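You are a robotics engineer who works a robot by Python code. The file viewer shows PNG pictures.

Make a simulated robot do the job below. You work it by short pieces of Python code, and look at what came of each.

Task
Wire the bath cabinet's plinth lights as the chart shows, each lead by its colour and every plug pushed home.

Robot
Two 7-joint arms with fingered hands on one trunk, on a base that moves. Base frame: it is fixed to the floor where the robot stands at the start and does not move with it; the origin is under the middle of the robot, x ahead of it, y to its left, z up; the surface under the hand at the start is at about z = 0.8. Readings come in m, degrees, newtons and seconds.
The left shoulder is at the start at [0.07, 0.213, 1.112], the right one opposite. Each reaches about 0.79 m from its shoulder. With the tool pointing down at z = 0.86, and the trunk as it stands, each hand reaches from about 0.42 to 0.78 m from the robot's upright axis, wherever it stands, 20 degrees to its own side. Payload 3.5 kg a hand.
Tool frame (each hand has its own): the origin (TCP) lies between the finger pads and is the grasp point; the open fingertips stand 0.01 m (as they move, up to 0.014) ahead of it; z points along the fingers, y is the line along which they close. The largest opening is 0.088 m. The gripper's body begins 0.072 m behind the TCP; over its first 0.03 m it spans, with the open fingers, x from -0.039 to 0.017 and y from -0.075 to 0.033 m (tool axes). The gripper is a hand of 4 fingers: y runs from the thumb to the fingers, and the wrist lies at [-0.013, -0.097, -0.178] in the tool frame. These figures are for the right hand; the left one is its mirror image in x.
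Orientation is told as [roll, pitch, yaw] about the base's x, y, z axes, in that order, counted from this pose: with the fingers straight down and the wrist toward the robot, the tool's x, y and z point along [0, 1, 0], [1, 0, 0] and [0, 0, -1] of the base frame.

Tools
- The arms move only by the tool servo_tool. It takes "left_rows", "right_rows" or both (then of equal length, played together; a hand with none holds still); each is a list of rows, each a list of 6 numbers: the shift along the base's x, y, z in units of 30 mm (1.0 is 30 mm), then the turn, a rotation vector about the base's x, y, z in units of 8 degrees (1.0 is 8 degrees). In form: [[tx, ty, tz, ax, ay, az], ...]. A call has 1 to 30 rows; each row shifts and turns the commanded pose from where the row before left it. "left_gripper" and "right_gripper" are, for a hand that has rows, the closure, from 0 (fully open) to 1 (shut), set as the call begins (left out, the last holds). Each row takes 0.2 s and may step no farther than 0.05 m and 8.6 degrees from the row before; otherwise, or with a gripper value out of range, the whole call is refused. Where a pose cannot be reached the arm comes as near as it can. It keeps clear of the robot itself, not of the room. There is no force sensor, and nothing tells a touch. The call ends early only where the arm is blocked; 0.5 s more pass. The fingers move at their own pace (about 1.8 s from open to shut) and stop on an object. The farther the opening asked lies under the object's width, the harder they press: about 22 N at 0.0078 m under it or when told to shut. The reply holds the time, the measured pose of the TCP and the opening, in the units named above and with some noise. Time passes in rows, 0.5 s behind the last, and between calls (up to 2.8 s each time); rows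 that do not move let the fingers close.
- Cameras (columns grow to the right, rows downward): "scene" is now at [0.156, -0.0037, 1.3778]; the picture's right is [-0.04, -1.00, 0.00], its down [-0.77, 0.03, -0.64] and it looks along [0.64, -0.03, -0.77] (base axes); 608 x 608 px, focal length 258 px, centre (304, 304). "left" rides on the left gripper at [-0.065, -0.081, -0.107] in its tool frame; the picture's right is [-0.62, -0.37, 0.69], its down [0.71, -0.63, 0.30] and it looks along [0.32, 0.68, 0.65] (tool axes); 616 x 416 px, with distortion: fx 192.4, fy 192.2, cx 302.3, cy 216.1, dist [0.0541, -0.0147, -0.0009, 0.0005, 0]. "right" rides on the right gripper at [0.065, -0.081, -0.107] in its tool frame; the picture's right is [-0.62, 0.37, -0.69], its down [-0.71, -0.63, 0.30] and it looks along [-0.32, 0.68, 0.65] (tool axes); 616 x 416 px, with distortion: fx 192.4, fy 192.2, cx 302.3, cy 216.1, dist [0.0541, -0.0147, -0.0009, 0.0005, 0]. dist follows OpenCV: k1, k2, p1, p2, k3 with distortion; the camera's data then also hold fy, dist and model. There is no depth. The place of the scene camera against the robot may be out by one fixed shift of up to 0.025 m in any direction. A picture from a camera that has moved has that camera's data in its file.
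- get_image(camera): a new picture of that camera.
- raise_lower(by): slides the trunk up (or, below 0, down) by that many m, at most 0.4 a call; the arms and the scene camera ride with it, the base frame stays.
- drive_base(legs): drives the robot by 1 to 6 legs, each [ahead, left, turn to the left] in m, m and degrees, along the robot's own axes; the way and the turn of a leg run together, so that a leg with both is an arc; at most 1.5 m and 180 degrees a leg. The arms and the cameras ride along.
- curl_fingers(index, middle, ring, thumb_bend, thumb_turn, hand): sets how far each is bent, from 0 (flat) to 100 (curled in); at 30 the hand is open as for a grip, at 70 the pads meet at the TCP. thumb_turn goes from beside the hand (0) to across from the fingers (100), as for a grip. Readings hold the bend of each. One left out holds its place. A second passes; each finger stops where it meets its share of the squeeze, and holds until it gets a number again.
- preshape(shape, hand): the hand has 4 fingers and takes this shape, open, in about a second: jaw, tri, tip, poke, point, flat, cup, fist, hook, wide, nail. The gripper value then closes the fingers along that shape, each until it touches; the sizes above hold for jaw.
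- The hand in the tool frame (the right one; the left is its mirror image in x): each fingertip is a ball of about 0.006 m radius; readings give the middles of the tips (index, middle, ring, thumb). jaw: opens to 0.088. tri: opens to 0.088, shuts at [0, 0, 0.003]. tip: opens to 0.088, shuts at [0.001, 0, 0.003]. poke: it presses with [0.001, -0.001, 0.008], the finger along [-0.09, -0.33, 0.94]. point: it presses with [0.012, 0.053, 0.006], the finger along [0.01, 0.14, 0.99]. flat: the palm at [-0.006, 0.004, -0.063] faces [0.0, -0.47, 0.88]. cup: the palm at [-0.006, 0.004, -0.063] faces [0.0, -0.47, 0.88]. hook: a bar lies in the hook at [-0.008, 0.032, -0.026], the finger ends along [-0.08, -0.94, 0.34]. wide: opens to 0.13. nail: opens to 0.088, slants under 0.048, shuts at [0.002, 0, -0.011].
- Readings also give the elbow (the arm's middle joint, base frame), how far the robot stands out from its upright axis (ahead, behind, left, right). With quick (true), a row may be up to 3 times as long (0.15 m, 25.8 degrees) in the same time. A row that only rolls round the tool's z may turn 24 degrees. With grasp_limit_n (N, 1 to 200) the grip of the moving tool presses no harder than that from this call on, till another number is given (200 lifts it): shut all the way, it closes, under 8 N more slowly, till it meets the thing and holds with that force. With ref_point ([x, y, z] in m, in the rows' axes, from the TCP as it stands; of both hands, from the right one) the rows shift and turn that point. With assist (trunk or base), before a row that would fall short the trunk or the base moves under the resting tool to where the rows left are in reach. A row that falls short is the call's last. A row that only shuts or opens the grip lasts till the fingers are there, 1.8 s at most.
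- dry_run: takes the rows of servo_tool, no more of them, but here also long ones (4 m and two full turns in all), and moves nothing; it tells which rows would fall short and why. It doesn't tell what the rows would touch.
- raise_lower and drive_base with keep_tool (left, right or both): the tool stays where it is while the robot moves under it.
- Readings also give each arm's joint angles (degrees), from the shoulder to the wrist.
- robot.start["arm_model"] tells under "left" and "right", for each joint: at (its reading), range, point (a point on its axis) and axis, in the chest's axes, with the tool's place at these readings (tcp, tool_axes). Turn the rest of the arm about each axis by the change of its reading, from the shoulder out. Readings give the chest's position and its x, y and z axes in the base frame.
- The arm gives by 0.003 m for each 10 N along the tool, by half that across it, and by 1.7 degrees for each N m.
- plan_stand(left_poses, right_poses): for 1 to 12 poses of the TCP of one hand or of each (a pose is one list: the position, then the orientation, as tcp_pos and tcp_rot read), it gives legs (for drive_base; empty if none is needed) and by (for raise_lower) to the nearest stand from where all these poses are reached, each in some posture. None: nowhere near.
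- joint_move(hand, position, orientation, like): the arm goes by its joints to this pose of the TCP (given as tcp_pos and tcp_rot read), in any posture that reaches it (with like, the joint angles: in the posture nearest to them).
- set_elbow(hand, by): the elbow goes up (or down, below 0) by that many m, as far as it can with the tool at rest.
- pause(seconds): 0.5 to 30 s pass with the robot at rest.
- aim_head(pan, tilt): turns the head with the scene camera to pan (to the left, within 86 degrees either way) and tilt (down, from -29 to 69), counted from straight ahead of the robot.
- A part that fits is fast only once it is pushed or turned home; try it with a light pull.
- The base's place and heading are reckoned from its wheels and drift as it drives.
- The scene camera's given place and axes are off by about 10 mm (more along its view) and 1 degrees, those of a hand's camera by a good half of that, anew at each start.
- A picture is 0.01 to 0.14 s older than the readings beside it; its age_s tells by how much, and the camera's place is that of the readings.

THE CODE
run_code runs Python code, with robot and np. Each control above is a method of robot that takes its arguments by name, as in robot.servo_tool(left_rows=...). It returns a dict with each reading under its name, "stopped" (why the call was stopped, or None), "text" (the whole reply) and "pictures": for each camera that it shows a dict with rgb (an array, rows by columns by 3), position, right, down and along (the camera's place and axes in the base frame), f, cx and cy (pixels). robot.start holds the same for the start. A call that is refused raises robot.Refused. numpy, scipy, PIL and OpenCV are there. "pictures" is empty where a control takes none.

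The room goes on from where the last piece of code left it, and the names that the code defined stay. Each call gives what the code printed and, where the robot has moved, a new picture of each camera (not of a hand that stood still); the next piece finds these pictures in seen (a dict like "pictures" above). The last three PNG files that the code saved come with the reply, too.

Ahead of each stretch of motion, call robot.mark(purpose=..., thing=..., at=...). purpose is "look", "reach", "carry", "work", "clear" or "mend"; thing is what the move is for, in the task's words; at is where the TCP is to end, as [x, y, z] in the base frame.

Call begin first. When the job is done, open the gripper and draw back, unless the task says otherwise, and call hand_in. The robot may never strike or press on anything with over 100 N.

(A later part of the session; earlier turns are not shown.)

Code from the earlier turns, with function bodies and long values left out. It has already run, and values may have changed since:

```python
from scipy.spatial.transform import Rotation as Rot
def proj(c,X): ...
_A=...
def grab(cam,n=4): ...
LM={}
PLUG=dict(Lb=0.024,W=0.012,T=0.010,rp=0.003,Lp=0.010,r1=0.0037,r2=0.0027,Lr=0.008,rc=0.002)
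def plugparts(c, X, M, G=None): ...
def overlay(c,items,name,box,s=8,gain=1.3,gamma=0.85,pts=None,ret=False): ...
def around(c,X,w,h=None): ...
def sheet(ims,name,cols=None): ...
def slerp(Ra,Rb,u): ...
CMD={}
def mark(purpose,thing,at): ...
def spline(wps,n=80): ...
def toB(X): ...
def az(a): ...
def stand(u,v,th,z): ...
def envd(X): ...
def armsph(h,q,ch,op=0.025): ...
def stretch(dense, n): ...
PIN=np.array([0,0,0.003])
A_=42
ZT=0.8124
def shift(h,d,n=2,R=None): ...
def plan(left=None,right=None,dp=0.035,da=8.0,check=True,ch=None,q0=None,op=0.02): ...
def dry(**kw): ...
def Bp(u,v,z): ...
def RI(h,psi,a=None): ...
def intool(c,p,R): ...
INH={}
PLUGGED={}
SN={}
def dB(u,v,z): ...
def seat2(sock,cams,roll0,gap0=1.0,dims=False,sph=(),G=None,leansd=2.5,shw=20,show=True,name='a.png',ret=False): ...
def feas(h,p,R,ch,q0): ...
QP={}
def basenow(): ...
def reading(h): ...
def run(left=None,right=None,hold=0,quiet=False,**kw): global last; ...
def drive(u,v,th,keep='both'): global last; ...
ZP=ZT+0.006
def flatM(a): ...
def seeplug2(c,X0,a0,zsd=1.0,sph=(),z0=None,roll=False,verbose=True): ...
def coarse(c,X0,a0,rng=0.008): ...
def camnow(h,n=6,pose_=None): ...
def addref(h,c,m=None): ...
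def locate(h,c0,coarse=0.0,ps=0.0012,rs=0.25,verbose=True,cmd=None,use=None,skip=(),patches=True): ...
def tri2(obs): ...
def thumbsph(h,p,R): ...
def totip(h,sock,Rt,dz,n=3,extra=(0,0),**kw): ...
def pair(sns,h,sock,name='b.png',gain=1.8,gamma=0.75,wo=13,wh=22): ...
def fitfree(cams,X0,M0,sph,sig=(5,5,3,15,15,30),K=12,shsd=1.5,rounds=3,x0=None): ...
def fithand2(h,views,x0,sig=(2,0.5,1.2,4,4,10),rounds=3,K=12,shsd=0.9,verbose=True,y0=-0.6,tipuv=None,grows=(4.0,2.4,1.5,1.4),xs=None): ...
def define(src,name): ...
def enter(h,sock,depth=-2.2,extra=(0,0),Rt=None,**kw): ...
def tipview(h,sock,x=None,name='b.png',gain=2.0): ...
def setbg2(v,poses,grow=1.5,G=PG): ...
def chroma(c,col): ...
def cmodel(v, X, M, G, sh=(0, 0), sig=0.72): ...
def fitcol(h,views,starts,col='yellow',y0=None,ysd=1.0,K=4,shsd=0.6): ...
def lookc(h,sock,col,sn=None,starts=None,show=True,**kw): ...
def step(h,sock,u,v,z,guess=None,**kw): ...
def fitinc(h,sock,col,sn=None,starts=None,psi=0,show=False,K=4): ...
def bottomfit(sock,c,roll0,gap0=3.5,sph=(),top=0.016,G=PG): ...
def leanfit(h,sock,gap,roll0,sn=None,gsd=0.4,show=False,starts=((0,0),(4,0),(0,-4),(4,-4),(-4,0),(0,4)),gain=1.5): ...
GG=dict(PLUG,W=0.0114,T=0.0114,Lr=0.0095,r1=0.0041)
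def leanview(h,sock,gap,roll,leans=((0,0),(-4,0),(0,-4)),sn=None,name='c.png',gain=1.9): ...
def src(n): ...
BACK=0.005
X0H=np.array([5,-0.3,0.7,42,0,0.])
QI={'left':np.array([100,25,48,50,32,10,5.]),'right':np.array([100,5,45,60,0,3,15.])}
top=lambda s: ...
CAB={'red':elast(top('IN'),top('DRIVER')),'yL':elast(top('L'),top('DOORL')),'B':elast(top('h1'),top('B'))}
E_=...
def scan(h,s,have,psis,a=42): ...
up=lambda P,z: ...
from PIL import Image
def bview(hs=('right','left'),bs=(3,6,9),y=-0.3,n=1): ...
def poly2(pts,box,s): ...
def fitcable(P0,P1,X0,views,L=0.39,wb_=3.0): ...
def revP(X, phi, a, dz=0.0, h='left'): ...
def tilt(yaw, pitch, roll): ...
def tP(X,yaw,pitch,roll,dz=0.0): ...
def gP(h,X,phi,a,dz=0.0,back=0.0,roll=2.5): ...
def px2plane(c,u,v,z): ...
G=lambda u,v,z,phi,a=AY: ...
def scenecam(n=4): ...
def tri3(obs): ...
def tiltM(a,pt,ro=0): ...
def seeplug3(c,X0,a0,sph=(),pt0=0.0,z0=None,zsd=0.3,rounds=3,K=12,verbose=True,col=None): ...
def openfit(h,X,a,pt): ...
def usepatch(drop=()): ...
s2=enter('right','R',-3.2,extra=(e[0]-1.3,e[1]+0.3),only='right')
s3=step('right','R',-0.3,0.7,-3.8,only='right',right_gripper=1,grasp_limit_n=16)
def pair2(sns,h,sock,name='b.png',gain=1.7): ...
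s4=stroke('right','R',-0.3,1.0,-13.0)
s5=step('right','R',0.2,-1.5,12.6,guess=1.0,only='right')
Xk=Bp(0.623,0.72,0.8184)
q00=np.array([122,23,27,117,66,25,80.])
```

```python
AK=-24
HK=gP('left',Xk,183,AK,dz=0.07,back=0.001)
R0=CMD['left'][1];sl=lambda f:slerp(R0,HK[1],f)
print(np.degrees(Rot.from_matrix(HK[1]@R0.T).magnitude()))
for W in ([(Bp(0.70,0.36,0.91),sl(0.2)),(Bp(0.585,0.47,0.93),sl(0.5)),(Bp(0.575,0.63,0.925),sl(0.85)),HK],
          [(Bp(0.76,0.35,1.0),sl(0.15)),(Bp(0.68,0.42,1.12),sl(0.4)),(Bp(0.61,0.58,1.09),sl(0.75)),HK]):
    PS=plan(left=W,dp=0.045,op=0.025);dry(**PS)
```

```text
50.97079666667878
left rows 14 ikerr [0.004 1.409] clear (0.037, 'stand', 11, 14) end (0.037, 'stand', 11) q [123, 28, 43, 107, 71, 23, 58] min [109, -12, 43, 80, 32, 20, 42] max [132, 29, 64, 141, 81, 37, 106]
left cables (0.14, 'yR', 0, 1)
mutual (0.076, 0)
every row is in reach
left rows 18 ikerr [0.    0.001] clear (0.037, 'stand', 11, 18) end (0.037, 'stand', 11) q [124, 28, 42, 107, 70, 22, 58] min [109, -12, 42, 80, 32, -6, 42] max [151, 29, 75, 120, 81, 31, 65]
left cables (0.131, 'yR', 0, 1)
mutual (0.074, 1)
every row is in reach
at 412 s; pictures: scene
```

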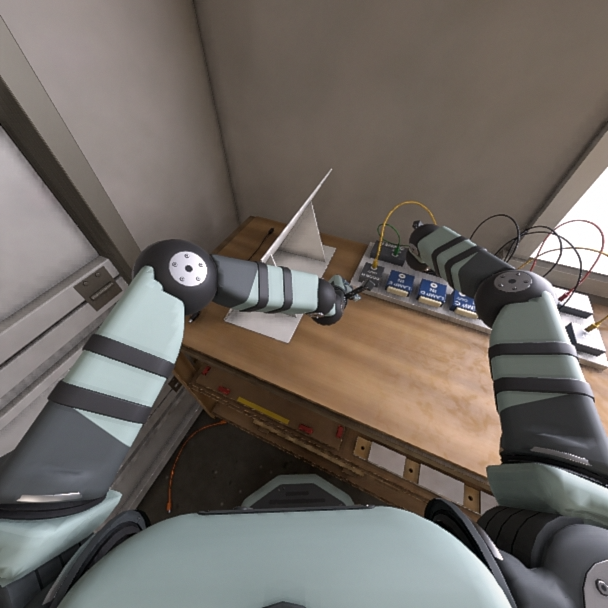

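```python
p,R=CMD['right'];p1=p+dB(-0.6,1.8,-1.0);d=-az(19-6.4)
wr=[(p1,R),(p1+d*0.014+[0,0,0.003],R),(p1+d*0.04+[0,0,0.01],R),(Bp(0.96,0.135,0.905),RI('right',24)),(Bp(0.85,0.07,0.925),RI('right',42))]
W=[(Bp(0.76,0.35,1.0),sl(0.15)),(Bp(0.675,0.42,1.125),sl(0.4)),(Bp(0.605,0.58,1.09),sl(0.75)),HK]
PS=plan(left=W,right=tuple(spline(wr,100)),dp=0.045,op=0.022)
n=len(PS['left']);D_=spline(wr,100)
sr=stretch(D_,n-5)
PS['right']=[(p,R),(p1,R),(p1,R)]+sr[1:];PS['right']+=[PS['right'][-1]]*(n-len(PS['right']))
print([ (toB(a[0])*1000).round().tolist() for a in PS['right'][:8]])
print([cabclear('right',*a,op=0.022) for a in PS['right'][:12]])
ok=dry(**PS)
```

```text
left rows 18 ikerr [0.    0.001] clear (0.037, 'stand', 11, 18) end (0.037, 'stand', 11) q [124, 27, 42, 107, 70, 22, 58] min [109, -12, 42, 80, 32, -6, 42] max [152, 30, 76, 121, 81, 31, 66]
right rows 18 ikerr [0.    0.004] clear (0.011, 'mods', 7, 1) end (0.097, 'mods', 2) q [122, 87, 59, 131, 67, 53, 34] min [96, 24, 57, 44, 59, 30, 34] max [122, 87, 59, 131, 79, 54, 69]
left cables (0.132, 'yR', 0, 1)
right cables (0.002, 'g', 2, 1)
mutual (0.071, 1)
[[1067.0, 169.0, 877.0], [1066.0, 170.0, 876.0], [1066.0, 170.0, 876.0], [1058.0, 167.0, 877.0], [1040.0, 161.0, 882.0], [1023.0, 156.0, 887.0], [1006.0, 150.0, 892.0], [988.0, 145.0, 898.0]]
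[(-0.003, 'g', 2), (-0.002, 'g', 2), (-0.002, 'g', 2), (0.004, 'g', 2), (0.012, 'g', 0), (0.027, 'g', 0), (0.044, 'g', 0), (0.062, 'g', 0), (0.066, 'Ci', 4), (0.066, 'Ci', 4), (0.069, 'Ci', 2), (0.071, 'Ci', 2)]
every row is in reach
at 412 s; pictures: scene
```

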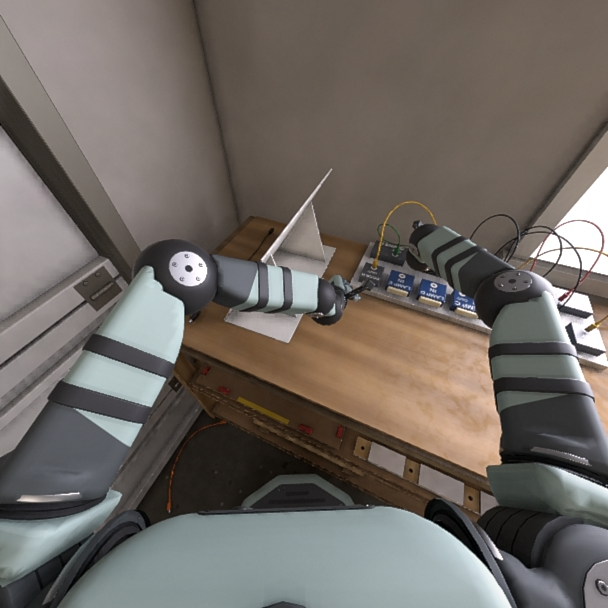

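```python
wr[-1]=(Bp(0.895,0.10,0.925),RI('right',46))
sr=stretch(spline(wr,100),12)
PS['right']=[(p,R),(p1,R),(p1,R)]+sr[1:];PS['right']+=[PS['right'][-1]]*(n-len(PS['right']))
if dry(**PS):
    mark('reach','last black lead',HK[0])
    run(**PS,right_gripper=0.8,left_gripper=0.76)
    SN['right']=locate('right',grab('right',8),0.005,ps=0.003);CMD['right']=(SN['right']['p'],SN['right']['R'])
    seat2('R',[SN['right']['c']],109);seat2('DIM',[SN['right']['c']],20,name='b.png')
```

```text
every row is in reach
left cmd B [0.6228 0.7199 0.8911] read-cmd [-0.4  1.9 -3.3] rot [ -1.8 -23.9  20.7] tips [[-0.7, 16.6, 4.0], [0.3, -17.0, 2.4]] q [129, 21, 31, 109, 61, 18, 63]
right cmd B [0.895 0.1   0.925] read-cmd [-1.3  0.1  4.8] rot [-30.4   4.4   6.8] tips [[0.3, 15.4, 3.0], [0.5, -14.9, 2.5]] q [133, 78, 43, 121, 50, 47, 24]
t 416.4
right loc d [-1.6  1.1  4.7] [ 0.02 -0.01  0.12] sd [0.22 0.25 0.39] E D Co h3 doorrt et dt h3t dn-1 dn+1 en-1 en+1 doorrn-1 doorrn+1 dimmern-1 rms 0.06
R gap 2.58 lean u 0.9 v 0.6 roll 111 sd [0.35 0.95 0.22] shift [ 0.03 -0.02  0.74] {} cost 466
DIM gap 1.23 lean u -0.3 v 0.9 roll 19 sd [0.34 1.03 0.28] shift [0.02 0.02 0.71] {} cost 559
at 416 s; pictures: scene, right, left, a.png, b.png
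```

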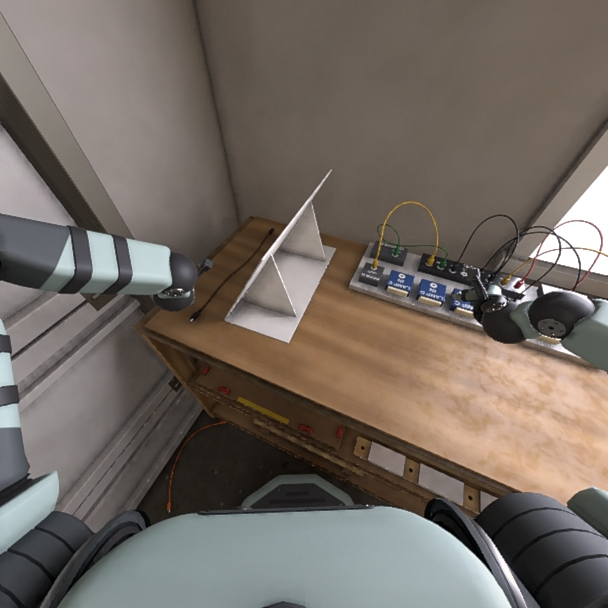

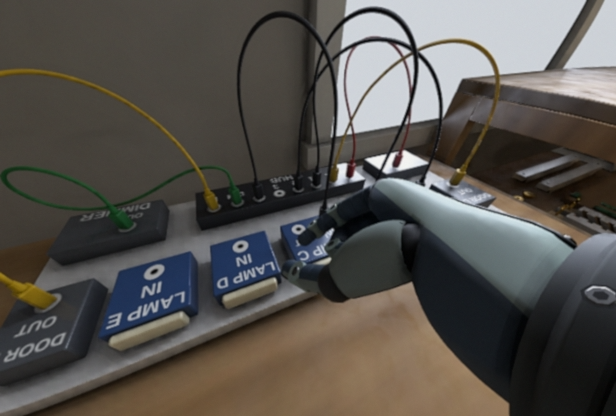

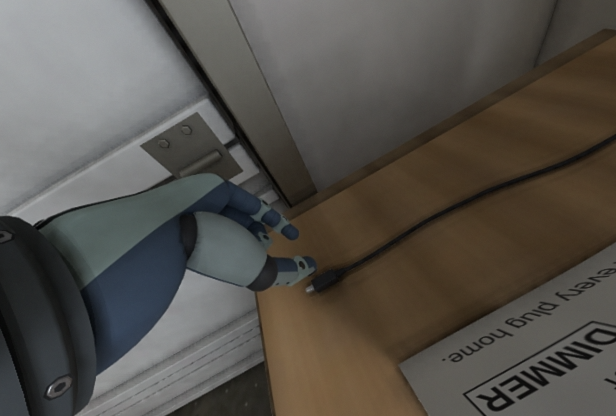

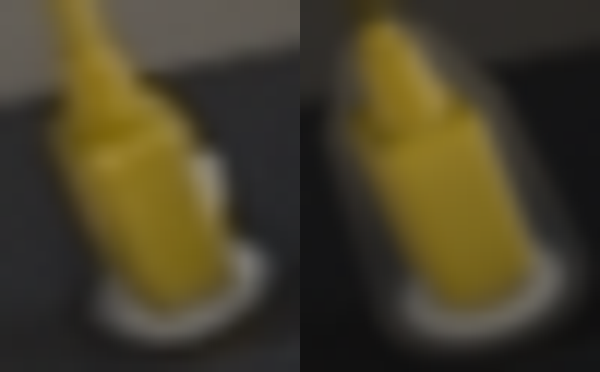

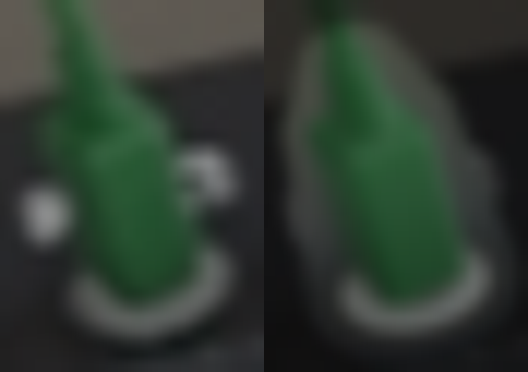

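```python
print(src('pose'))
R0=np.array([[0,1,0],[1,0,0],[0,0,-1.]]).T
for h in('left','right'):
    p,R=reading(h);print(h,((p-CMD[h][0])*1000).round(1),np.degrees(Rot.from_matrix(R@CMD[h][1].T).as_rotvec()).round(1))
import types,dis
used=set()
def names(co):
    for i in dis.get_instructions(co):
        if i.opname=='LOAD_GLOBAL': yield i.argval
    for k in co.co_consts:
        if isinstance(k,types.CodeType): yield from names(k)
U={}
for k,f_ in list(globals().items()):
    if isinstance(f_,types.FunctionType):
        for nm in names(f_.__code__):
            if nm in globals() and not isinstance(globals()[nm],(types.FunctionType,types.ModuleType,type)): U.setdefault(nm,set()).add(k)
print({k:sorted(v)[:4] for k,v in U.items()})
```

```text
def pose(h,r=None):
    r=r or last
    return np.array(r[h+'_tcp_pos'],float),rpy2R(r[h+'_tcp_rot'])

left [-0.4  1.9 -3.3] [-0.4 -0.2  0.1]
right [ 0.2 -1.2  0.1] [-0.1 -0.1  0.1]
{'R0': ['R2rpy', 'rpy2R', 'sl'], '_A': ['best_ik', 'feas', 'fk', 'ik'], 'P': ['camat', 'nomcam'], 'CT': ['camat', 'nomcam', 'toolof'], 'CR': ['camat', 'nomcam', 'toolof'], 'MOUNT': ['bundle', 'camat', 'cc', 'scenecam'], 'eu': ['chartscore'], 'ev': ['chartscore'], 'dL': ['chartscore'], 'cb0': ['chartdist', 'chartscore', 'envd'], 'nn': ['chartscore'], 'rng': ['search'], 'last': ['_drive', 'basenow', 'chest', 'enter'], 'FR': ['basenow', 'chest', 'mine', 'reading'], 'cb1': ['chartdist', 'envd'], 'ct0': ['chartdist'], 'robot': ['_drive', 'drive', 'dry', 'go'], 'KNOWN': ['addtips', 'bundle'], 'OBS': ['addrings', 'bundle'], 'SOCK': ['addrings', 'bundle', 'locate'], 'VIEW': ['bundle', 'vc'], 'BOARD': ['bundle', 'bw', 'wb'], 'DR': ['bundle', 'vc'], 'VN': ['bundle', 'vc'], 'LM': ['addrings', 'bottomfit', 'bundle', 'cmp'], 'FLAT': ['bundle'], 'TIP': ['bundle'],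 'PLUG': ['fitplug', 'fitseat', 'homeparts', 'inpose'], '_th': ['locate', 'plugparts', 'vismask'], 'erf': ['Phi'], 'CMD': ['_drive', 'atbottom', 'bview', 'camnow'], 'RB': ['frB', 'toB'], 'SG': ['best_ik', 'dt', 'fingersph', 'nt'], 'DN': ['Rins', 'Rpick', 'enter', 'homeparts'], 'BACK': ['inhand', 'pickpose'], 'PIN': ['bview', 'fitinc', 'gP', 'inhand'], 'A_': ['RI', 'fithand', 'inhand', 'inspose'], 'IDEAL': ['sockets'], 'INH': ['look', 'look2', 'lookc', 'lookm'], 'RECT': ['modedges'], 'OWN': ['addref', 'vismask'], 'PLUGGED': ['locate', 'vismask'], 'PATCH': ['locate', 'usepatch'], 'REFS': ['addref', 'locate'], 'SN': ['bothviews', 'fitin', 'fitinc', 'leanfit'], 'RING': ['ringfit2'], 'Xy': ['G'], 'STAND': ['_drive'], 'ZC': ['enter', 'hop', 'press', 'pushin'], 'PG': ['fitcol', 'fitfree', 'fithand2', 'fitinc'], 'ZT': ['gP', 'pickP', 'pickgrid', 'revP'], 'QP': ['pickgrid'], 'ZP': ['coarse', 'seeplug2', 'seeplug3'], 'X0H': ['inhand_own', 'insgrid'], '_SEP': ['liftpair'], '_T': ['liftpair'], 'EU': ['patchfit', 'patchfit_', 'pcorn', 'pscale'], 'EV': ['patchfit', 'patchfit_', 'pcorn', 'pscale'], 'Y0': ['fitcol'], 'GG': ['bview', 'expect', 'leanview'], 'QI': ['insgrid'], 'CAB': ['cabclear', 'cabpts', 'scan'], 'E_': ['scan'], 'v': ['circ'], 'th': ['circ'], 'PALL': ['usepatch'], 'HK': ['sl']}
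at 416 s; pictures: none, as the robot has not moved
```

```python
addref('right',SN['right']['c'],SN['right']['m'])
p,R=reading('left');CMD['left']=((2*p+CMD['left'][0])/3,slerp(CMD['left'][1],R,0.5));c=camnow('left',10)
X0=px2plane(c,324,281,ZP);Xa=px2plane(c,345,270,ZP);d=X0-Xa;a0=np.degrees(np.arctan2(d[1],d[0]));print(toB(X0),a0)
X,a,v=seeplug2(c,coarse(c,X0,a0,0.003),a0,zsd=0.05);ims=v.show(gain=2.5)
X_,a_,v=seeplug2(c,X,a,zsd=3)
ims.append(overlay(c,[plugparts(c,X,flatM(a))],'',around(c,X,26),9,gain=2.5,ret=True))
sheet(ims,'a.png',3)
print([toB(px2plane(c,u,v,0.8143)).round(3).tolist() for u,v in((380,250),(440,212),(530,178),(614,140))])
print('chart corner',toB(px2plane(c,399,364,0.815)).round(3),'edge',[toB(px2plane(c,u,v,ZT)).round(3).tolist() for u,v in((258,300),(270,410),(320,196),(600,40))])
```

```text
[0.6227 0.7203 0.8184] 173.56051151431916
plug B [0.6226 0.7205 0.8184] moved [-0.1  0.2  0. ] az 174.0 sd [0.06 0.06 0.01 0.24] roll 0.0 cost/px 0.67
plug B [0.6229 0.7199 0.8197] moved [ 0.1 -0.   1.3] az 173.9 sd [0.07 0.06 0.44 0.22] roll 0.0 cost/px 0.69
[[0.688, 0.724, 0.814], [0.76, 0.731, 0.814], [0.839, 0.72, 0.814], [0.912, 0.715, 0.814]]
chart corner [0.648 0.641 0.815] edge [[0.544, 0.74, 0.812], [0.541, 0.651, 0.812], [0.668, 0.843, 0.812], [1.084, 0.842, 0.812]]
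at 416 s; pictures: a.png
```

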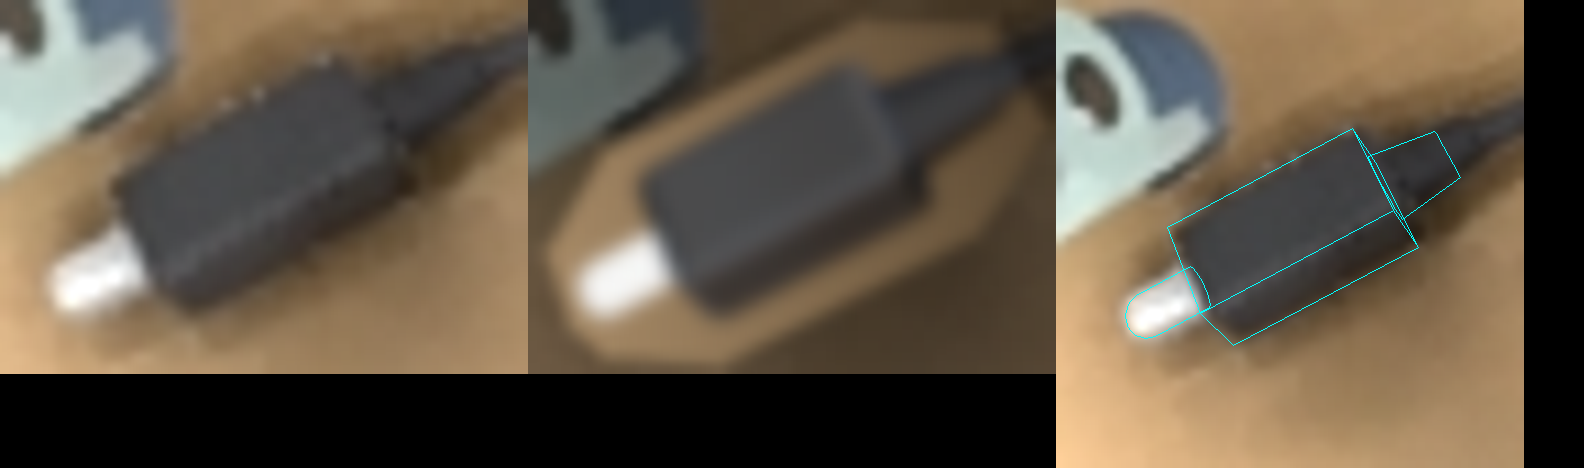

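```python
Xk=Bp(0.6228,0.7201,0.8184);AKP=174.0
T=gP('left',Xk,AKP+6.4,AK,dz=0.0045,back=0.0005)
mark('reach','last black lead, near plug',T[0])
p,R=CMD['left'];ps=[(p,R)]+[(p+(T[0]-p)*np.array([min(1,t*1.6)]*2+[t]),slerp(R,T[1],min(1,t*1.6))) for t in(.25,.55,.8,.94,1)]
run(left=ps,only='left')
p,R=reading('left');c=camnow('left',10,pose_=((p+CMD['left'][0])/2,CMD['left'][1]));p=(p+CMD['left'][0])/2;R=CMD['left'][1];f=np.array(last['left_fingertips'])
sph=[(p+R@(f[3]+np.array(d)),r_) for d,r_ in(([0,0,0],.0075),([0,-.003,-.006],.0085),([0,-.005,-.012],.0095),([0,-.007,-.02],.0095))]+[(p+R@f[0],0.0065)]
X,a,v=seeplug2(c,Xk,AKP,zsd=0.05,sph=sph);X_,a_,v=seeplug2(c,X,a,zsd=3,sph=sph)
for Xq in(X,X_): d=Xq-(p+R@PIN);print('b',round(d@az(a)*1000,1),'y',round(d@R[:,1]*1000,1),'dz',round(d[2]*1000,1))
sheet([overlay(c,[],'',around(c,X,30),8,gain=2.2,ret=True),overlay(c,[plugparts(c,X,flatM(a))],'',around(c,X,30),8,gain=2.2,ret=True)],'a.png')
```

```text
left cmd B [0.6221 0.72   0.8256] read-cmd [-0.2  2.5  2.1] rot [0.  0.2 0.2] tips [[-0.7, 16.6, 4.0], [0.3, -17.0, 2.4]] q [119, 20, 30, 106, 56, 26, 62]
right cmd B [0.8934 0.1011 0.9297] read-cmd [ 0.3 -1.1 -0.3] rot [-0.1 -0.1  0.1] tips [[0.3, 15.4, 3.0], [0.5, -14.9, 2.5]] q [133, 78, 42, 121, 50, 47, 24]
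t 417.9
plug B [0.6289 0.7214 0.8184] moved [6.2 0.6 0. ] az 162.0 sd [0.13 0.1  0.01 0.39] roll 0.0 cost/px 0.72
plug B [0.6298 0.7205 0.8191] moved [ 0.8 -0.4  0.7] az 162.8 sd [0.13 0.1  0.4  0.37] roll -0.0 cost/px 0.74
b -5.7 y -0.2 dz -5.5
b -6.7 y -1.1 dz -4.8
at 418 s; pictures: scene, left, a.png
```

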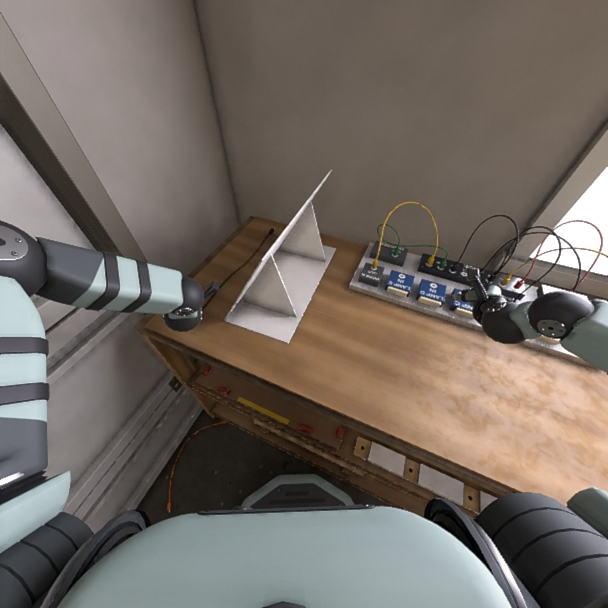

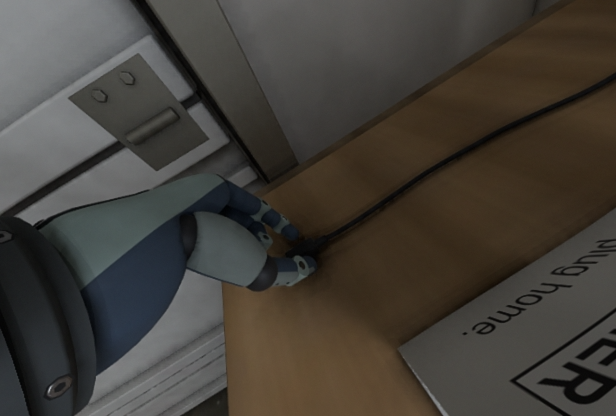

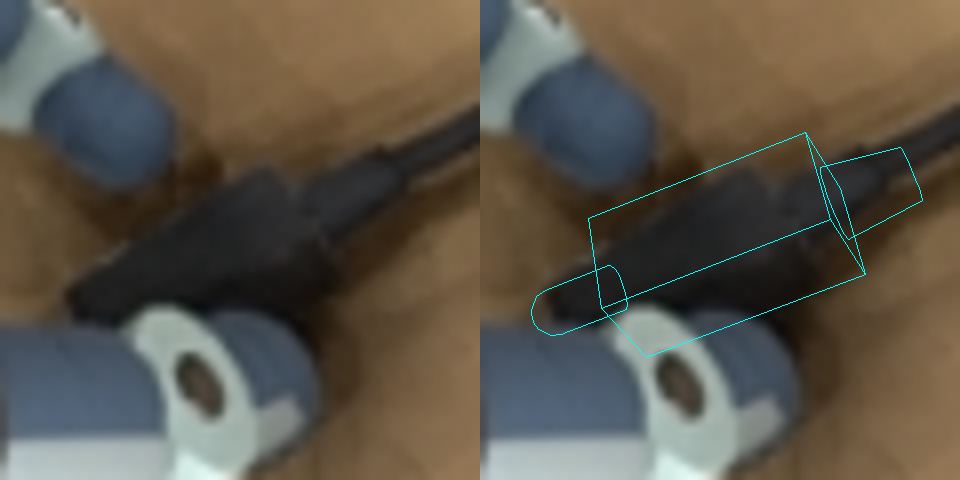

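```python
print(basenow(),PLUGGED)
for h in('left','right'): print(h,toB(CMD[h][0]).round(4),last[h+'_joint angles'],last[h+'_fingertips'])
print({k:toB(v).round(4).tolist() for k,v in LM.items()})
print(Xk,toB(Xk),AK,AKP,A_,BACK,PIN,ZT,ZP,PLUG,INH,X0H,QI,QP)
print(CAB.keys(),E_.keys())
for k,nm in(('scene','a.png'),('left','b.png'),('right','c.png')):
    g=grab(k,4);Image.fromarray(np.clip(g['rgb'],0,255).astype(np.uint8)).resize((g['rgb'].shape[1]*2,g['rgb'].shape[0]*2),Image.BICUBIC).save(nm)
```

```text
(0.23693376450489706, 0.2268995702947676, 26.450553341075132, 1.0959) {'IN': 'red', 'DRIVER': 'red', 'DOORL': 'yellow', 'L': 'yellow', 'h1': 'black', 'B': 'black', 'A': 'black', 'h2': 'black', 'Ci': 'black', 'h4': 'black', 'DIM': 'green', 'DIMMER': 'green', 'DOORR': 'yellow', 'R': 'yellow'}
left [0.6221 0.72   0.8256] [119.4, 20.5, 29.7, 106.1, 56.2, 26.5, 61.5] [[-0.0007, 0.0166, 0.004], [0.0065, -0.0021, -0.0402], [0.0205, -0.006, -0.0469], [0.0003, -0.017, 0.0024]]
right [0.8934 0.1011 0.9297] [132.6, 78.2, 42.5, 121.1, 49.9, 47.0, 23.8] [[0.0003, 0.0154, 0.003], [-0.0069, -0.0043, -0.0399], [-0.0212, -0.0063, -0.0457], [0.0005, -0.0149, 0.0025]]
{'A': [0.9802, -0.1351, 0.858], 'B': [0.9805, -0.0451, 0.858], 'Ci': [0.9808, 0.0319, 0.858], 'Co': [0.9809, 0.0679, 0.858], 'D': [0.9812, 0.1449, 0.858], 'DIM': [1.0701, 0.1346, 0.858], 'DIMMER': [1.0706, 0.2746, 0.858], 'DOORL': [0.98, -0.2201, 0.858], 'DOORR': [0.9817, 0.3199, 0.858], 'DRIVER': [1.0691, -0.1754, 0.858], 'E': [0.9815, 0.2349, 0.858], 'IN': [1.0695, -0.0694, 0.858], 'L': [1.0696, -0.0354, 0.858], 'R': [1.0702, 0.1686, 0.858], 'aL': [0.6922, 0.3748, 0.8184], 'aR': [0.6968, -0.067, 0.8184], 'bL': [0.7596, 0.2495, 0.8184], 'bR': [0.767, -0.1891, 0.8184], 'cL': [0.7932, 0.1929, 0.8184], 'gL': [0.581, 0.2983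, 0.8184], 'gR': [0.5957, -0.1417, 0.8184], 'h1': [1.0697, -0.0014, 0.858], 'h2': [1.0698, 0.0326, 0.858], 'h3': [1.0699, 0.0666, 0.858], 'h4': [1.07, 0.1006, 0.858], 'kN': [0.6228, 0.7202, 0.8179], 'oN': [0.6042, 0.673, 0.8198], 'redL': [0.842, 0.3911, 0.8178], 'redR': [0.8482, -0.0531, 0.8178], 'stNL': [0.6472, 0.6408, 0.8157], 'yR': [0.7267, -0.1084, 0.8184], 'yL': [0.7225, 0.3366, 0.8184], 'cR': [0.7995, -0.2471, 0.8184], 'tL': [0.68, 0.22, 0.8184], 'tR': [0.68, -0.22, 0.8184], 'yL2': [0.6481, 0.2023, 0.8184], 'yR2': [0.6895, -0.2345, 0.8184]}
[0.6992 0.6462 0.8184] [0.6228 0.7201 0.8184] -24 174.0 42 0.005 [0.    0.    0.003] 0.8124 0.8184 {'Lb': 0.024, 'W': 0.0108, 'T': 0.0108, 'rp': 0.0024, 'Lp': 0.0095, 'r1': 0.0038, 'r2': 0.0028, 'Lr': 0.008, 'rc': 0.0019} {'left': array([ 7.2,  0.2,  2.3, 42.6, -3.2,  4. ]), 'right': array([ 4.8 ,  1.3 ,  0.65, 44.7 , -0.1 , -2.  ])} [ 5.  -0.3  0.7 42.   0.   0. ] {'left': array([100.,  25.,  48.,  50.,  32.,  10.,   5.]), 'right': array([100.,   5.,  45.,  60.,   0.,   3.,  15.])} {'left': array([117.122 ,  -9.614 ,  28.112 , 111.5912,  70.12  ,  19.9905,  12.0211]), 'right': array([114.8967,  -5.9255,  32.1381, 109.7187,  74.4484,  22.4083,   8.7697])}
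dict_keys(['red', 'yL', 'B', 'A', 'Ci', 'g', 'yR']) dict_keys(['D', 'Ci', 'g', 'yR', 'o', 'gh'])
at 418 s; pictures: a.png, b.png, c.png
```

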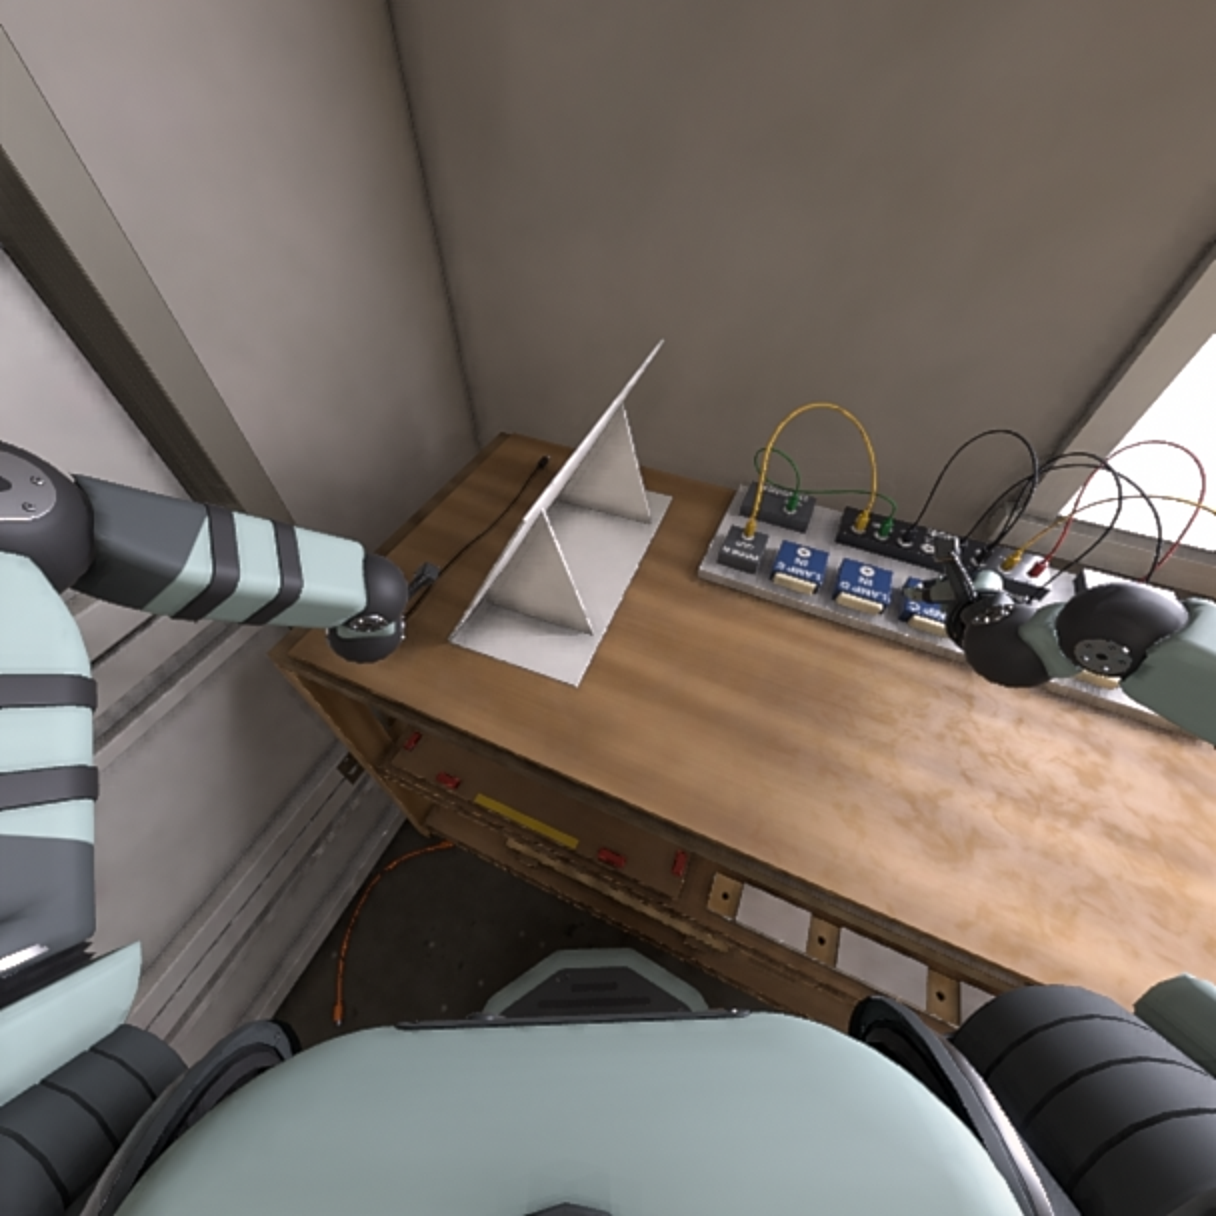

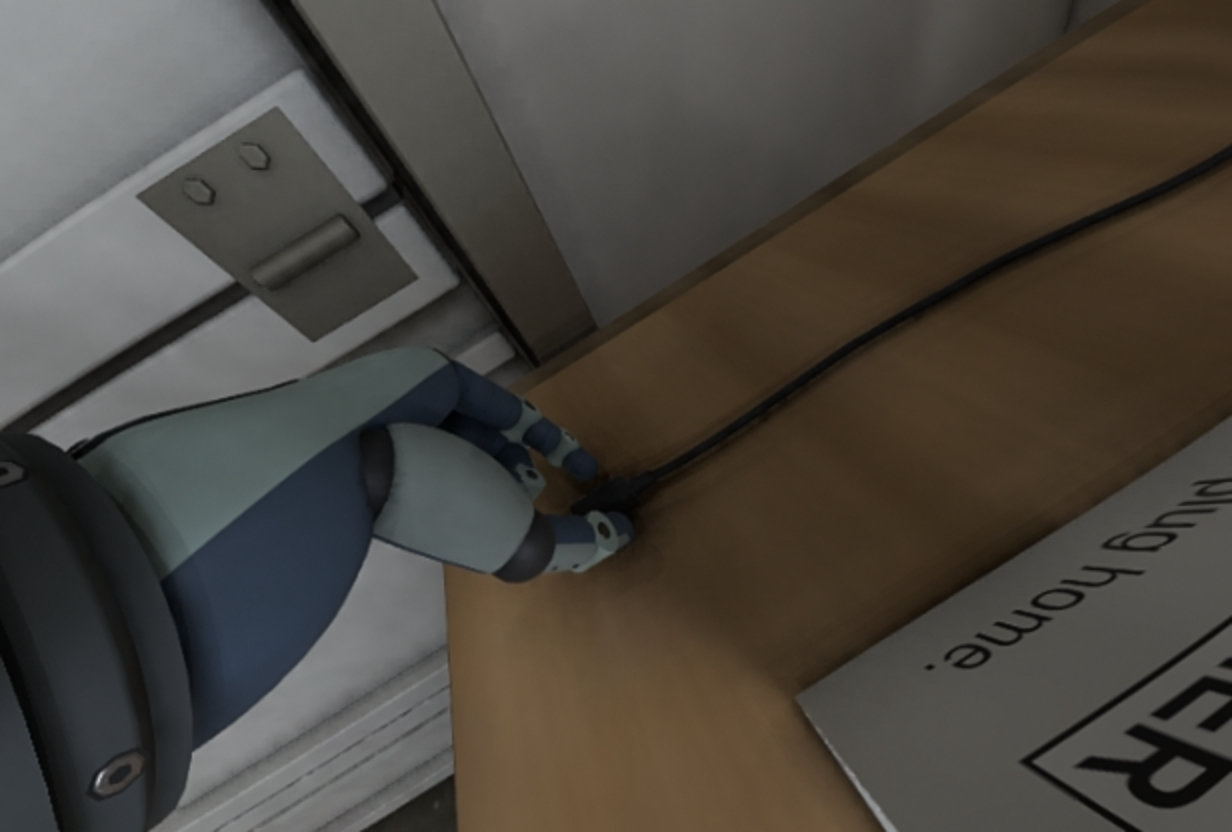

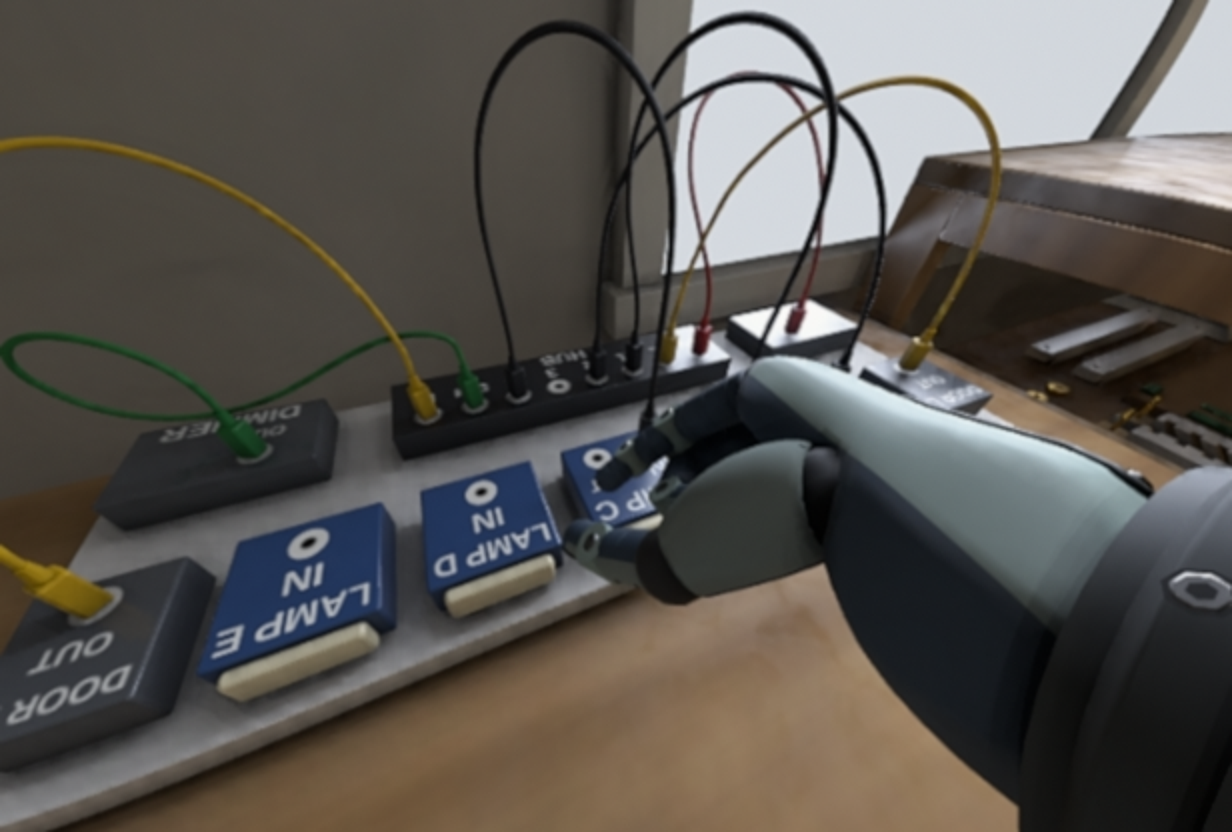

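```python
h='left'
p,R=reading(h);print(toB(p).round(4),toB(CMD[h][0]).round(4))
c=camnow(h,10,pose_=(p,slerp(CMD[h][1],R,0.4)))
b=around(c,Xk,30)
ims=[overlay(c,[],'',b,9,gain=3.0,gamma=0.7,ret=True),overlay(c,[plugparts(c,Xk,flatM(174),GG)],'',b,9,gain=3.0,gamma=0.7,ret=True)]
f=np.array(last[h+'_fingertips'])
ims.append(overlay(c,[],'',b,9,gain=3.0,gamma=0.7,ret=True,pts=[proj(c,p+R@f[0]),proj(c,p+R@f[3]),proj(c,p+R@PIN)]))
sheet(ims,'a.png',3)
print('tips B',toB(p+R@f[0]).round(4),toB(p+R@f[3]).round(4))
```

```text
[0.6216 0.7224 0.8277] [0.6221 0.72   0.8256]
tips B [0.6237 0.7392 0.8251] [0.6225 0.7056 0.8247]
at 418 s; pictures: a.png
```

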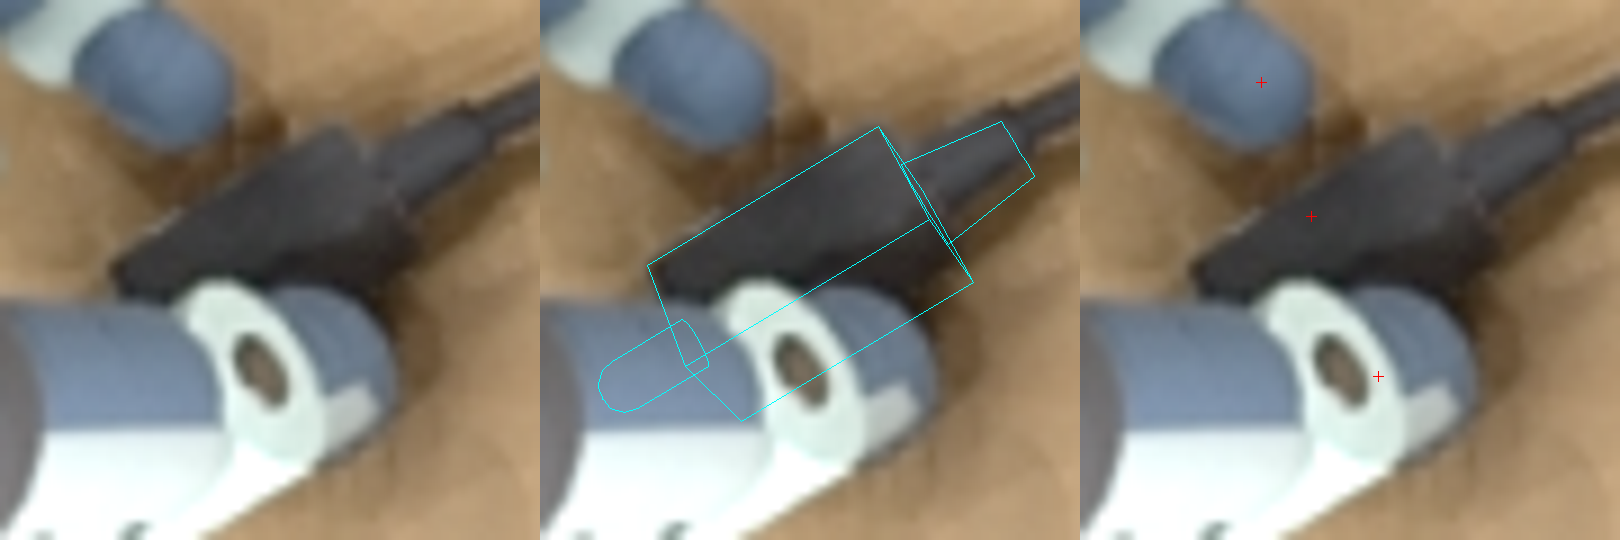

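```python
CMD['left']=(p,slerp(CMD['left'][1],R,0.4))
d=dB(-0.5,-2.0,-5.2)
mark('reach','black lead',p+d)
ps=shift('left',d,2)
run(left=ps,only='left')
run(hold=3,only='left',left_gripper=1,grasp_limit_n=12)
c=camnow('left',8);v=intool(c,*CMD['left'])
sheet([overlay(v,[],'',around(v,PIN,30),9,gain=3.0,gamma=0.7,ret=True),overlay(c,[plugparts(c,Xk,flatM(174),GG)],'',around(c,CMD['left'][0]+CMD['left'][1]@PIN,30),9,gain=3.0,gamma=0.7,ret=True)],'a.png')
print(last['left_fingertips'])
```

```text
left cmd B [0.6211 0.7204 0.8225] read-cmd [-0.2 -0.7  1. ] rot [-0.   0.   0.1] tips [[-0.7, 16.6, 4.0], [0.3, -17.0, 2.4]] q [119, 20, 30, 106, 56, 27, 62]
right cmd B [0.8934 0.1011 0.9297] read-cmd [ 0.3 -1.  -0.2] rot [-0.1 -0.1  0.1] tips [[0.3, 15.4, 3.0], [0.5, -14.9, 2.5]] q [133, 78, 42, 121, 50, 47, 24]
t 418.4
left cmd B [0.6211 0.7204 0.8225] read-cmd [-1.3 -0.1 -0.3] rot [-0.   0.1  0.1] tips [[-0.8, 7.7, 2.8], [-0.8, -11.5, 2.7]] q [119, 20, 30, 106, 56, 27, 62]
right cmd B [0.8934 0.1011 0.9297] read-cmd [ 0.2 -1.  -0. ] rot [ 0.  -0.1  0.1] tips [[0.3, 15.4, 3.0], [0.5, -14.9, 2.5]] q [133, 78, 42, 121, 50, 47, 24]
t 420.2
[[-0.0008, 0.0077, 0.0028], [0.0063, -0.0023, -0.0487], [0.0203, -0.0051, -0.0532], [-0.0008, -0.0115, 0.0027]]
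at 420 s; pictures: scene, left, a.png
```

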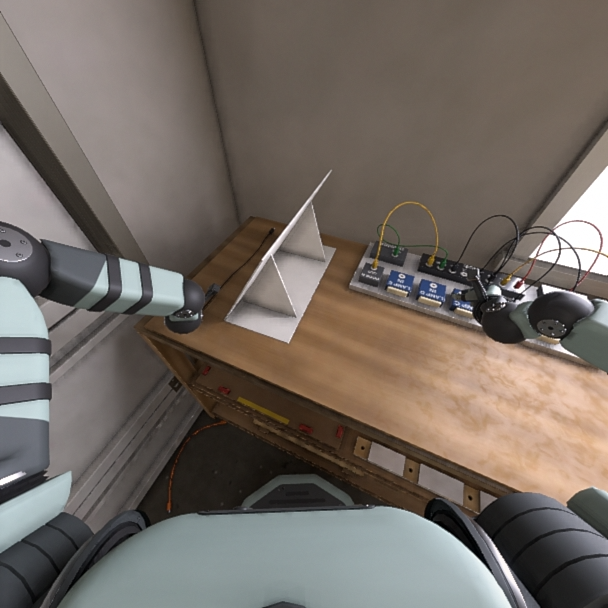

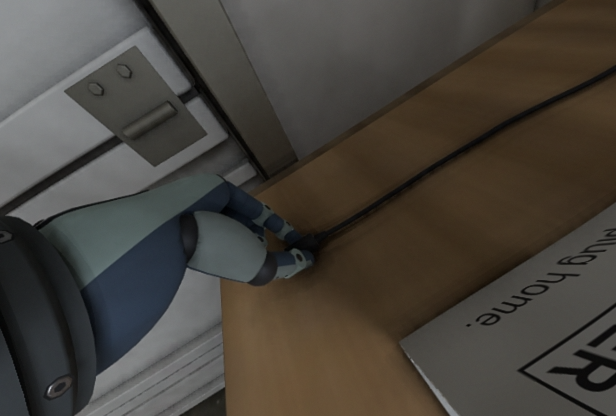

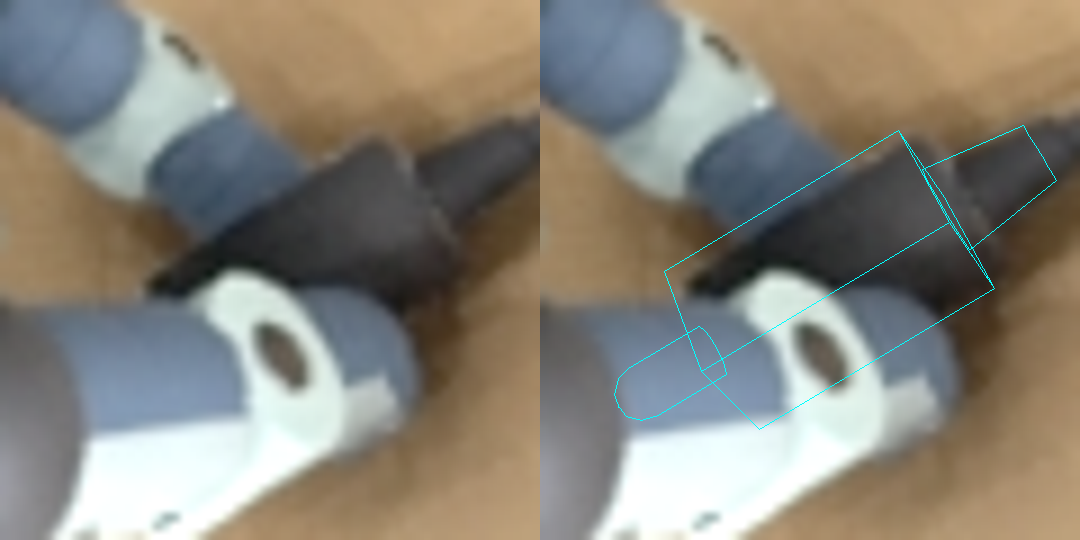

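```python
def GL(u,v,z,phi,a): return gP('left',Bp(u,v,0),phi,a,dz=z-0.8184)
S0=(0.19,0.10,4.0,1.096)
print(toB(CMD['left'][0]+CMD['left'][1]@PIN))
for nm,W in dict(a=[GL(.618,.72,.85,180,-24),GL(.607,.72,.93,178,-25),GL(.585,.718,1.08,170,-32),GL(.56,.705,1.20,156,-42),GL(.545,.63,1.262,138,-47),GL(.55,.50,1.262,120,-48),GL(.57,.36,1.258,113,-48)],
                 b=[GL(.618,.72,.85,180,-24),GL(.607,.72,.93,178,-25),GL(.585,.718,1.08,170,-38),GL(.56,.705,1.20,156,-52),GL(.545,.63,1.262,138,-60),GL(.55,.50,1.262,120,-60),GL(.57,.36,1.258,113,-60)]).items():
    print(nm);PS=plan(left=W,op=0.012)
    print(np.round(plan.Q['left'][::3]).astype(int))
print(_A['left'][5].T)
```

```text
[0.6223 0.7206 0.8198]
a
left rows 23 ikerr [0.    0.001] clear (0.03, 'table', 7, 1) end (0.191, 'lwall', 17) q [160, 39, 83, 119, 47, -20, 33] min [118, 20, 29, 105, 47, -26, 5] max [167, 61, 83, 119, 71, 27, 61]
left cables (0.441, 'yR', 11, 1)
mutual (0.32, 23)
[[118  20  29 105  56  27  61]
 [133  25  31 113  59  20  57]
 [151  33  33 118  60  12  47]
 [167  43  34 117  60   3  32]
 [167  59  57 109  71  -7  10]
 [167  61  68 108  67 -21   6]
 [163  57  74 115  57 -26  14]
 [160  47  80 119  49 -23  27]]
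b
left rows 23 ikerr [0.    0.001] clear (0.03, 'table', 7, 1) end (0.166, 'lwall', 17) q [159, 45, 78, 126, 36, -10, 40] min [118, 20, 29, 105, 36, -21, 12] max [167, 71, 78, 126, 66, 27, 61]
left cables (0.441, 'yR', 11, 1)
mutual (0.32, 23)
[[118  20  29 105  56  27  61]
 [133  25  31 113  59  20  57]
 [151  35  32 120  59  15  48]
 [167  51  36 121  60   9  33]
 [167  68  58 114  65  -2  14]
 [166  71  67 115  58 -17  13]
 [163  65  71 121  46 -21  21]
 [160  54  76 126  38 -15  33]]
[[ -66.  -21. -147.    2.  -84.  -98. -172.]
 [ 170.  147.  147.  144.   84.   98.  172.]]
at 420 s; pictures: none, as the robot has not moved
```

```python
W=[GL(.620,.7205,.85,180,-24),GL(.610,.72,.93,178,-25),GL(.588,.72,1.08,170,-33),GL(.566,.715,1.20,158,-43),GL(.556,.705,1.265,148,-48)]
PS=plan(left=W,op=0.012,dp=0.03)
if dry(**PS):
    mark('carry','black lead',W[-1][0])
    run(**PS,only='left')
```

```text
left rows 17 ikerr [0.    0.001] clear (0.027, 'table', 7, 1) end (0.131, 'lwall', 17) q [167, 59, 60, 97, 69, -15, 2] min [118, 20, 29, 97, 56, -15, 2] max [167, 59, 60, 118, 69, 27, 61]
left cables (0.44, 'yR', 11, 1)
mutual (0.386, 0)
every row is in reach
left cmd B [0.5541 0.7061 1.267 ] read-cmd [-0.6 -2.7  0.3] rot [-0.  -0.2 -0.2] tips [[-0.8, 7.7, 2.8], [-0.8, -11.5, 2.7]] q [165, 60, 64, 98, 71, -15, 1]
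right cmd B [0.8934 0.1011 0.9297] read-cmd [ 0.1 -1.1  0.2] rot [-0.1 -0.1  0.1] tips [[0.3, 15.4, 3.0], [0.5, -14.9, 2.5]] q [133, 78, 42, 121, 50, 47, 24]
t 424.1
at 426 s; pictures: scene, left
```

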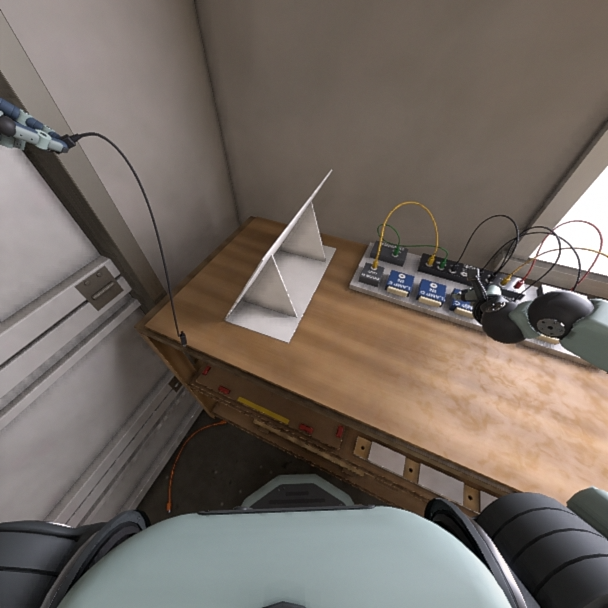

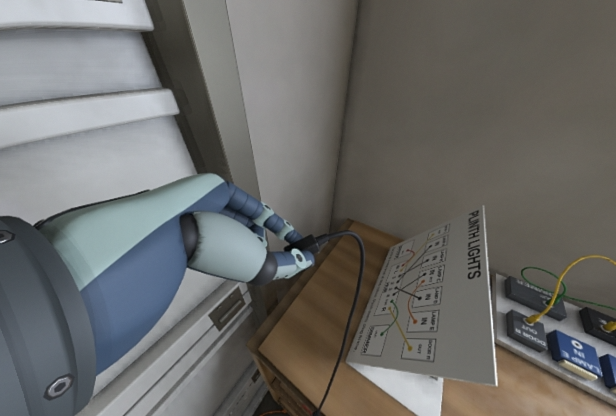

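```python
sc=scenecam(1)
for z in(0.83,0.85,0.87,0.89): print(z,toB(px2plane(sc,183,339,z)).round(3))
Image.fromarray(np.clip(sc['rgb'],0,255).astype(np.uint8)).crop((0,100,340,400)).resize((1360,1200),Image.BICUBIC).save('a.png')
c=camnow('left',2)
# cable points
print([ (tri3([(sc,*a),(c,*b)])[0].round(3),tri3([(sc,*a),(c,*b)])[1]) for a,b in [((70,141),(312,243))]])
print(toB(CMD['left'][0]))
```

```text
0.83 [0.55  0.683 0.83 ]
0.85 [0.543 0.668 0.85 ]
0.87 [0.536 0.653 0.87 ]
0.89 [0.529 0.638 0.89 ]
[(array([0.647, 0.633, 1.261]), [[-1.3, 1.6], [2.2, -2.2]])]
[0.5541 0.7061 1.267 ]
at 431 s; pictures: a.png
```

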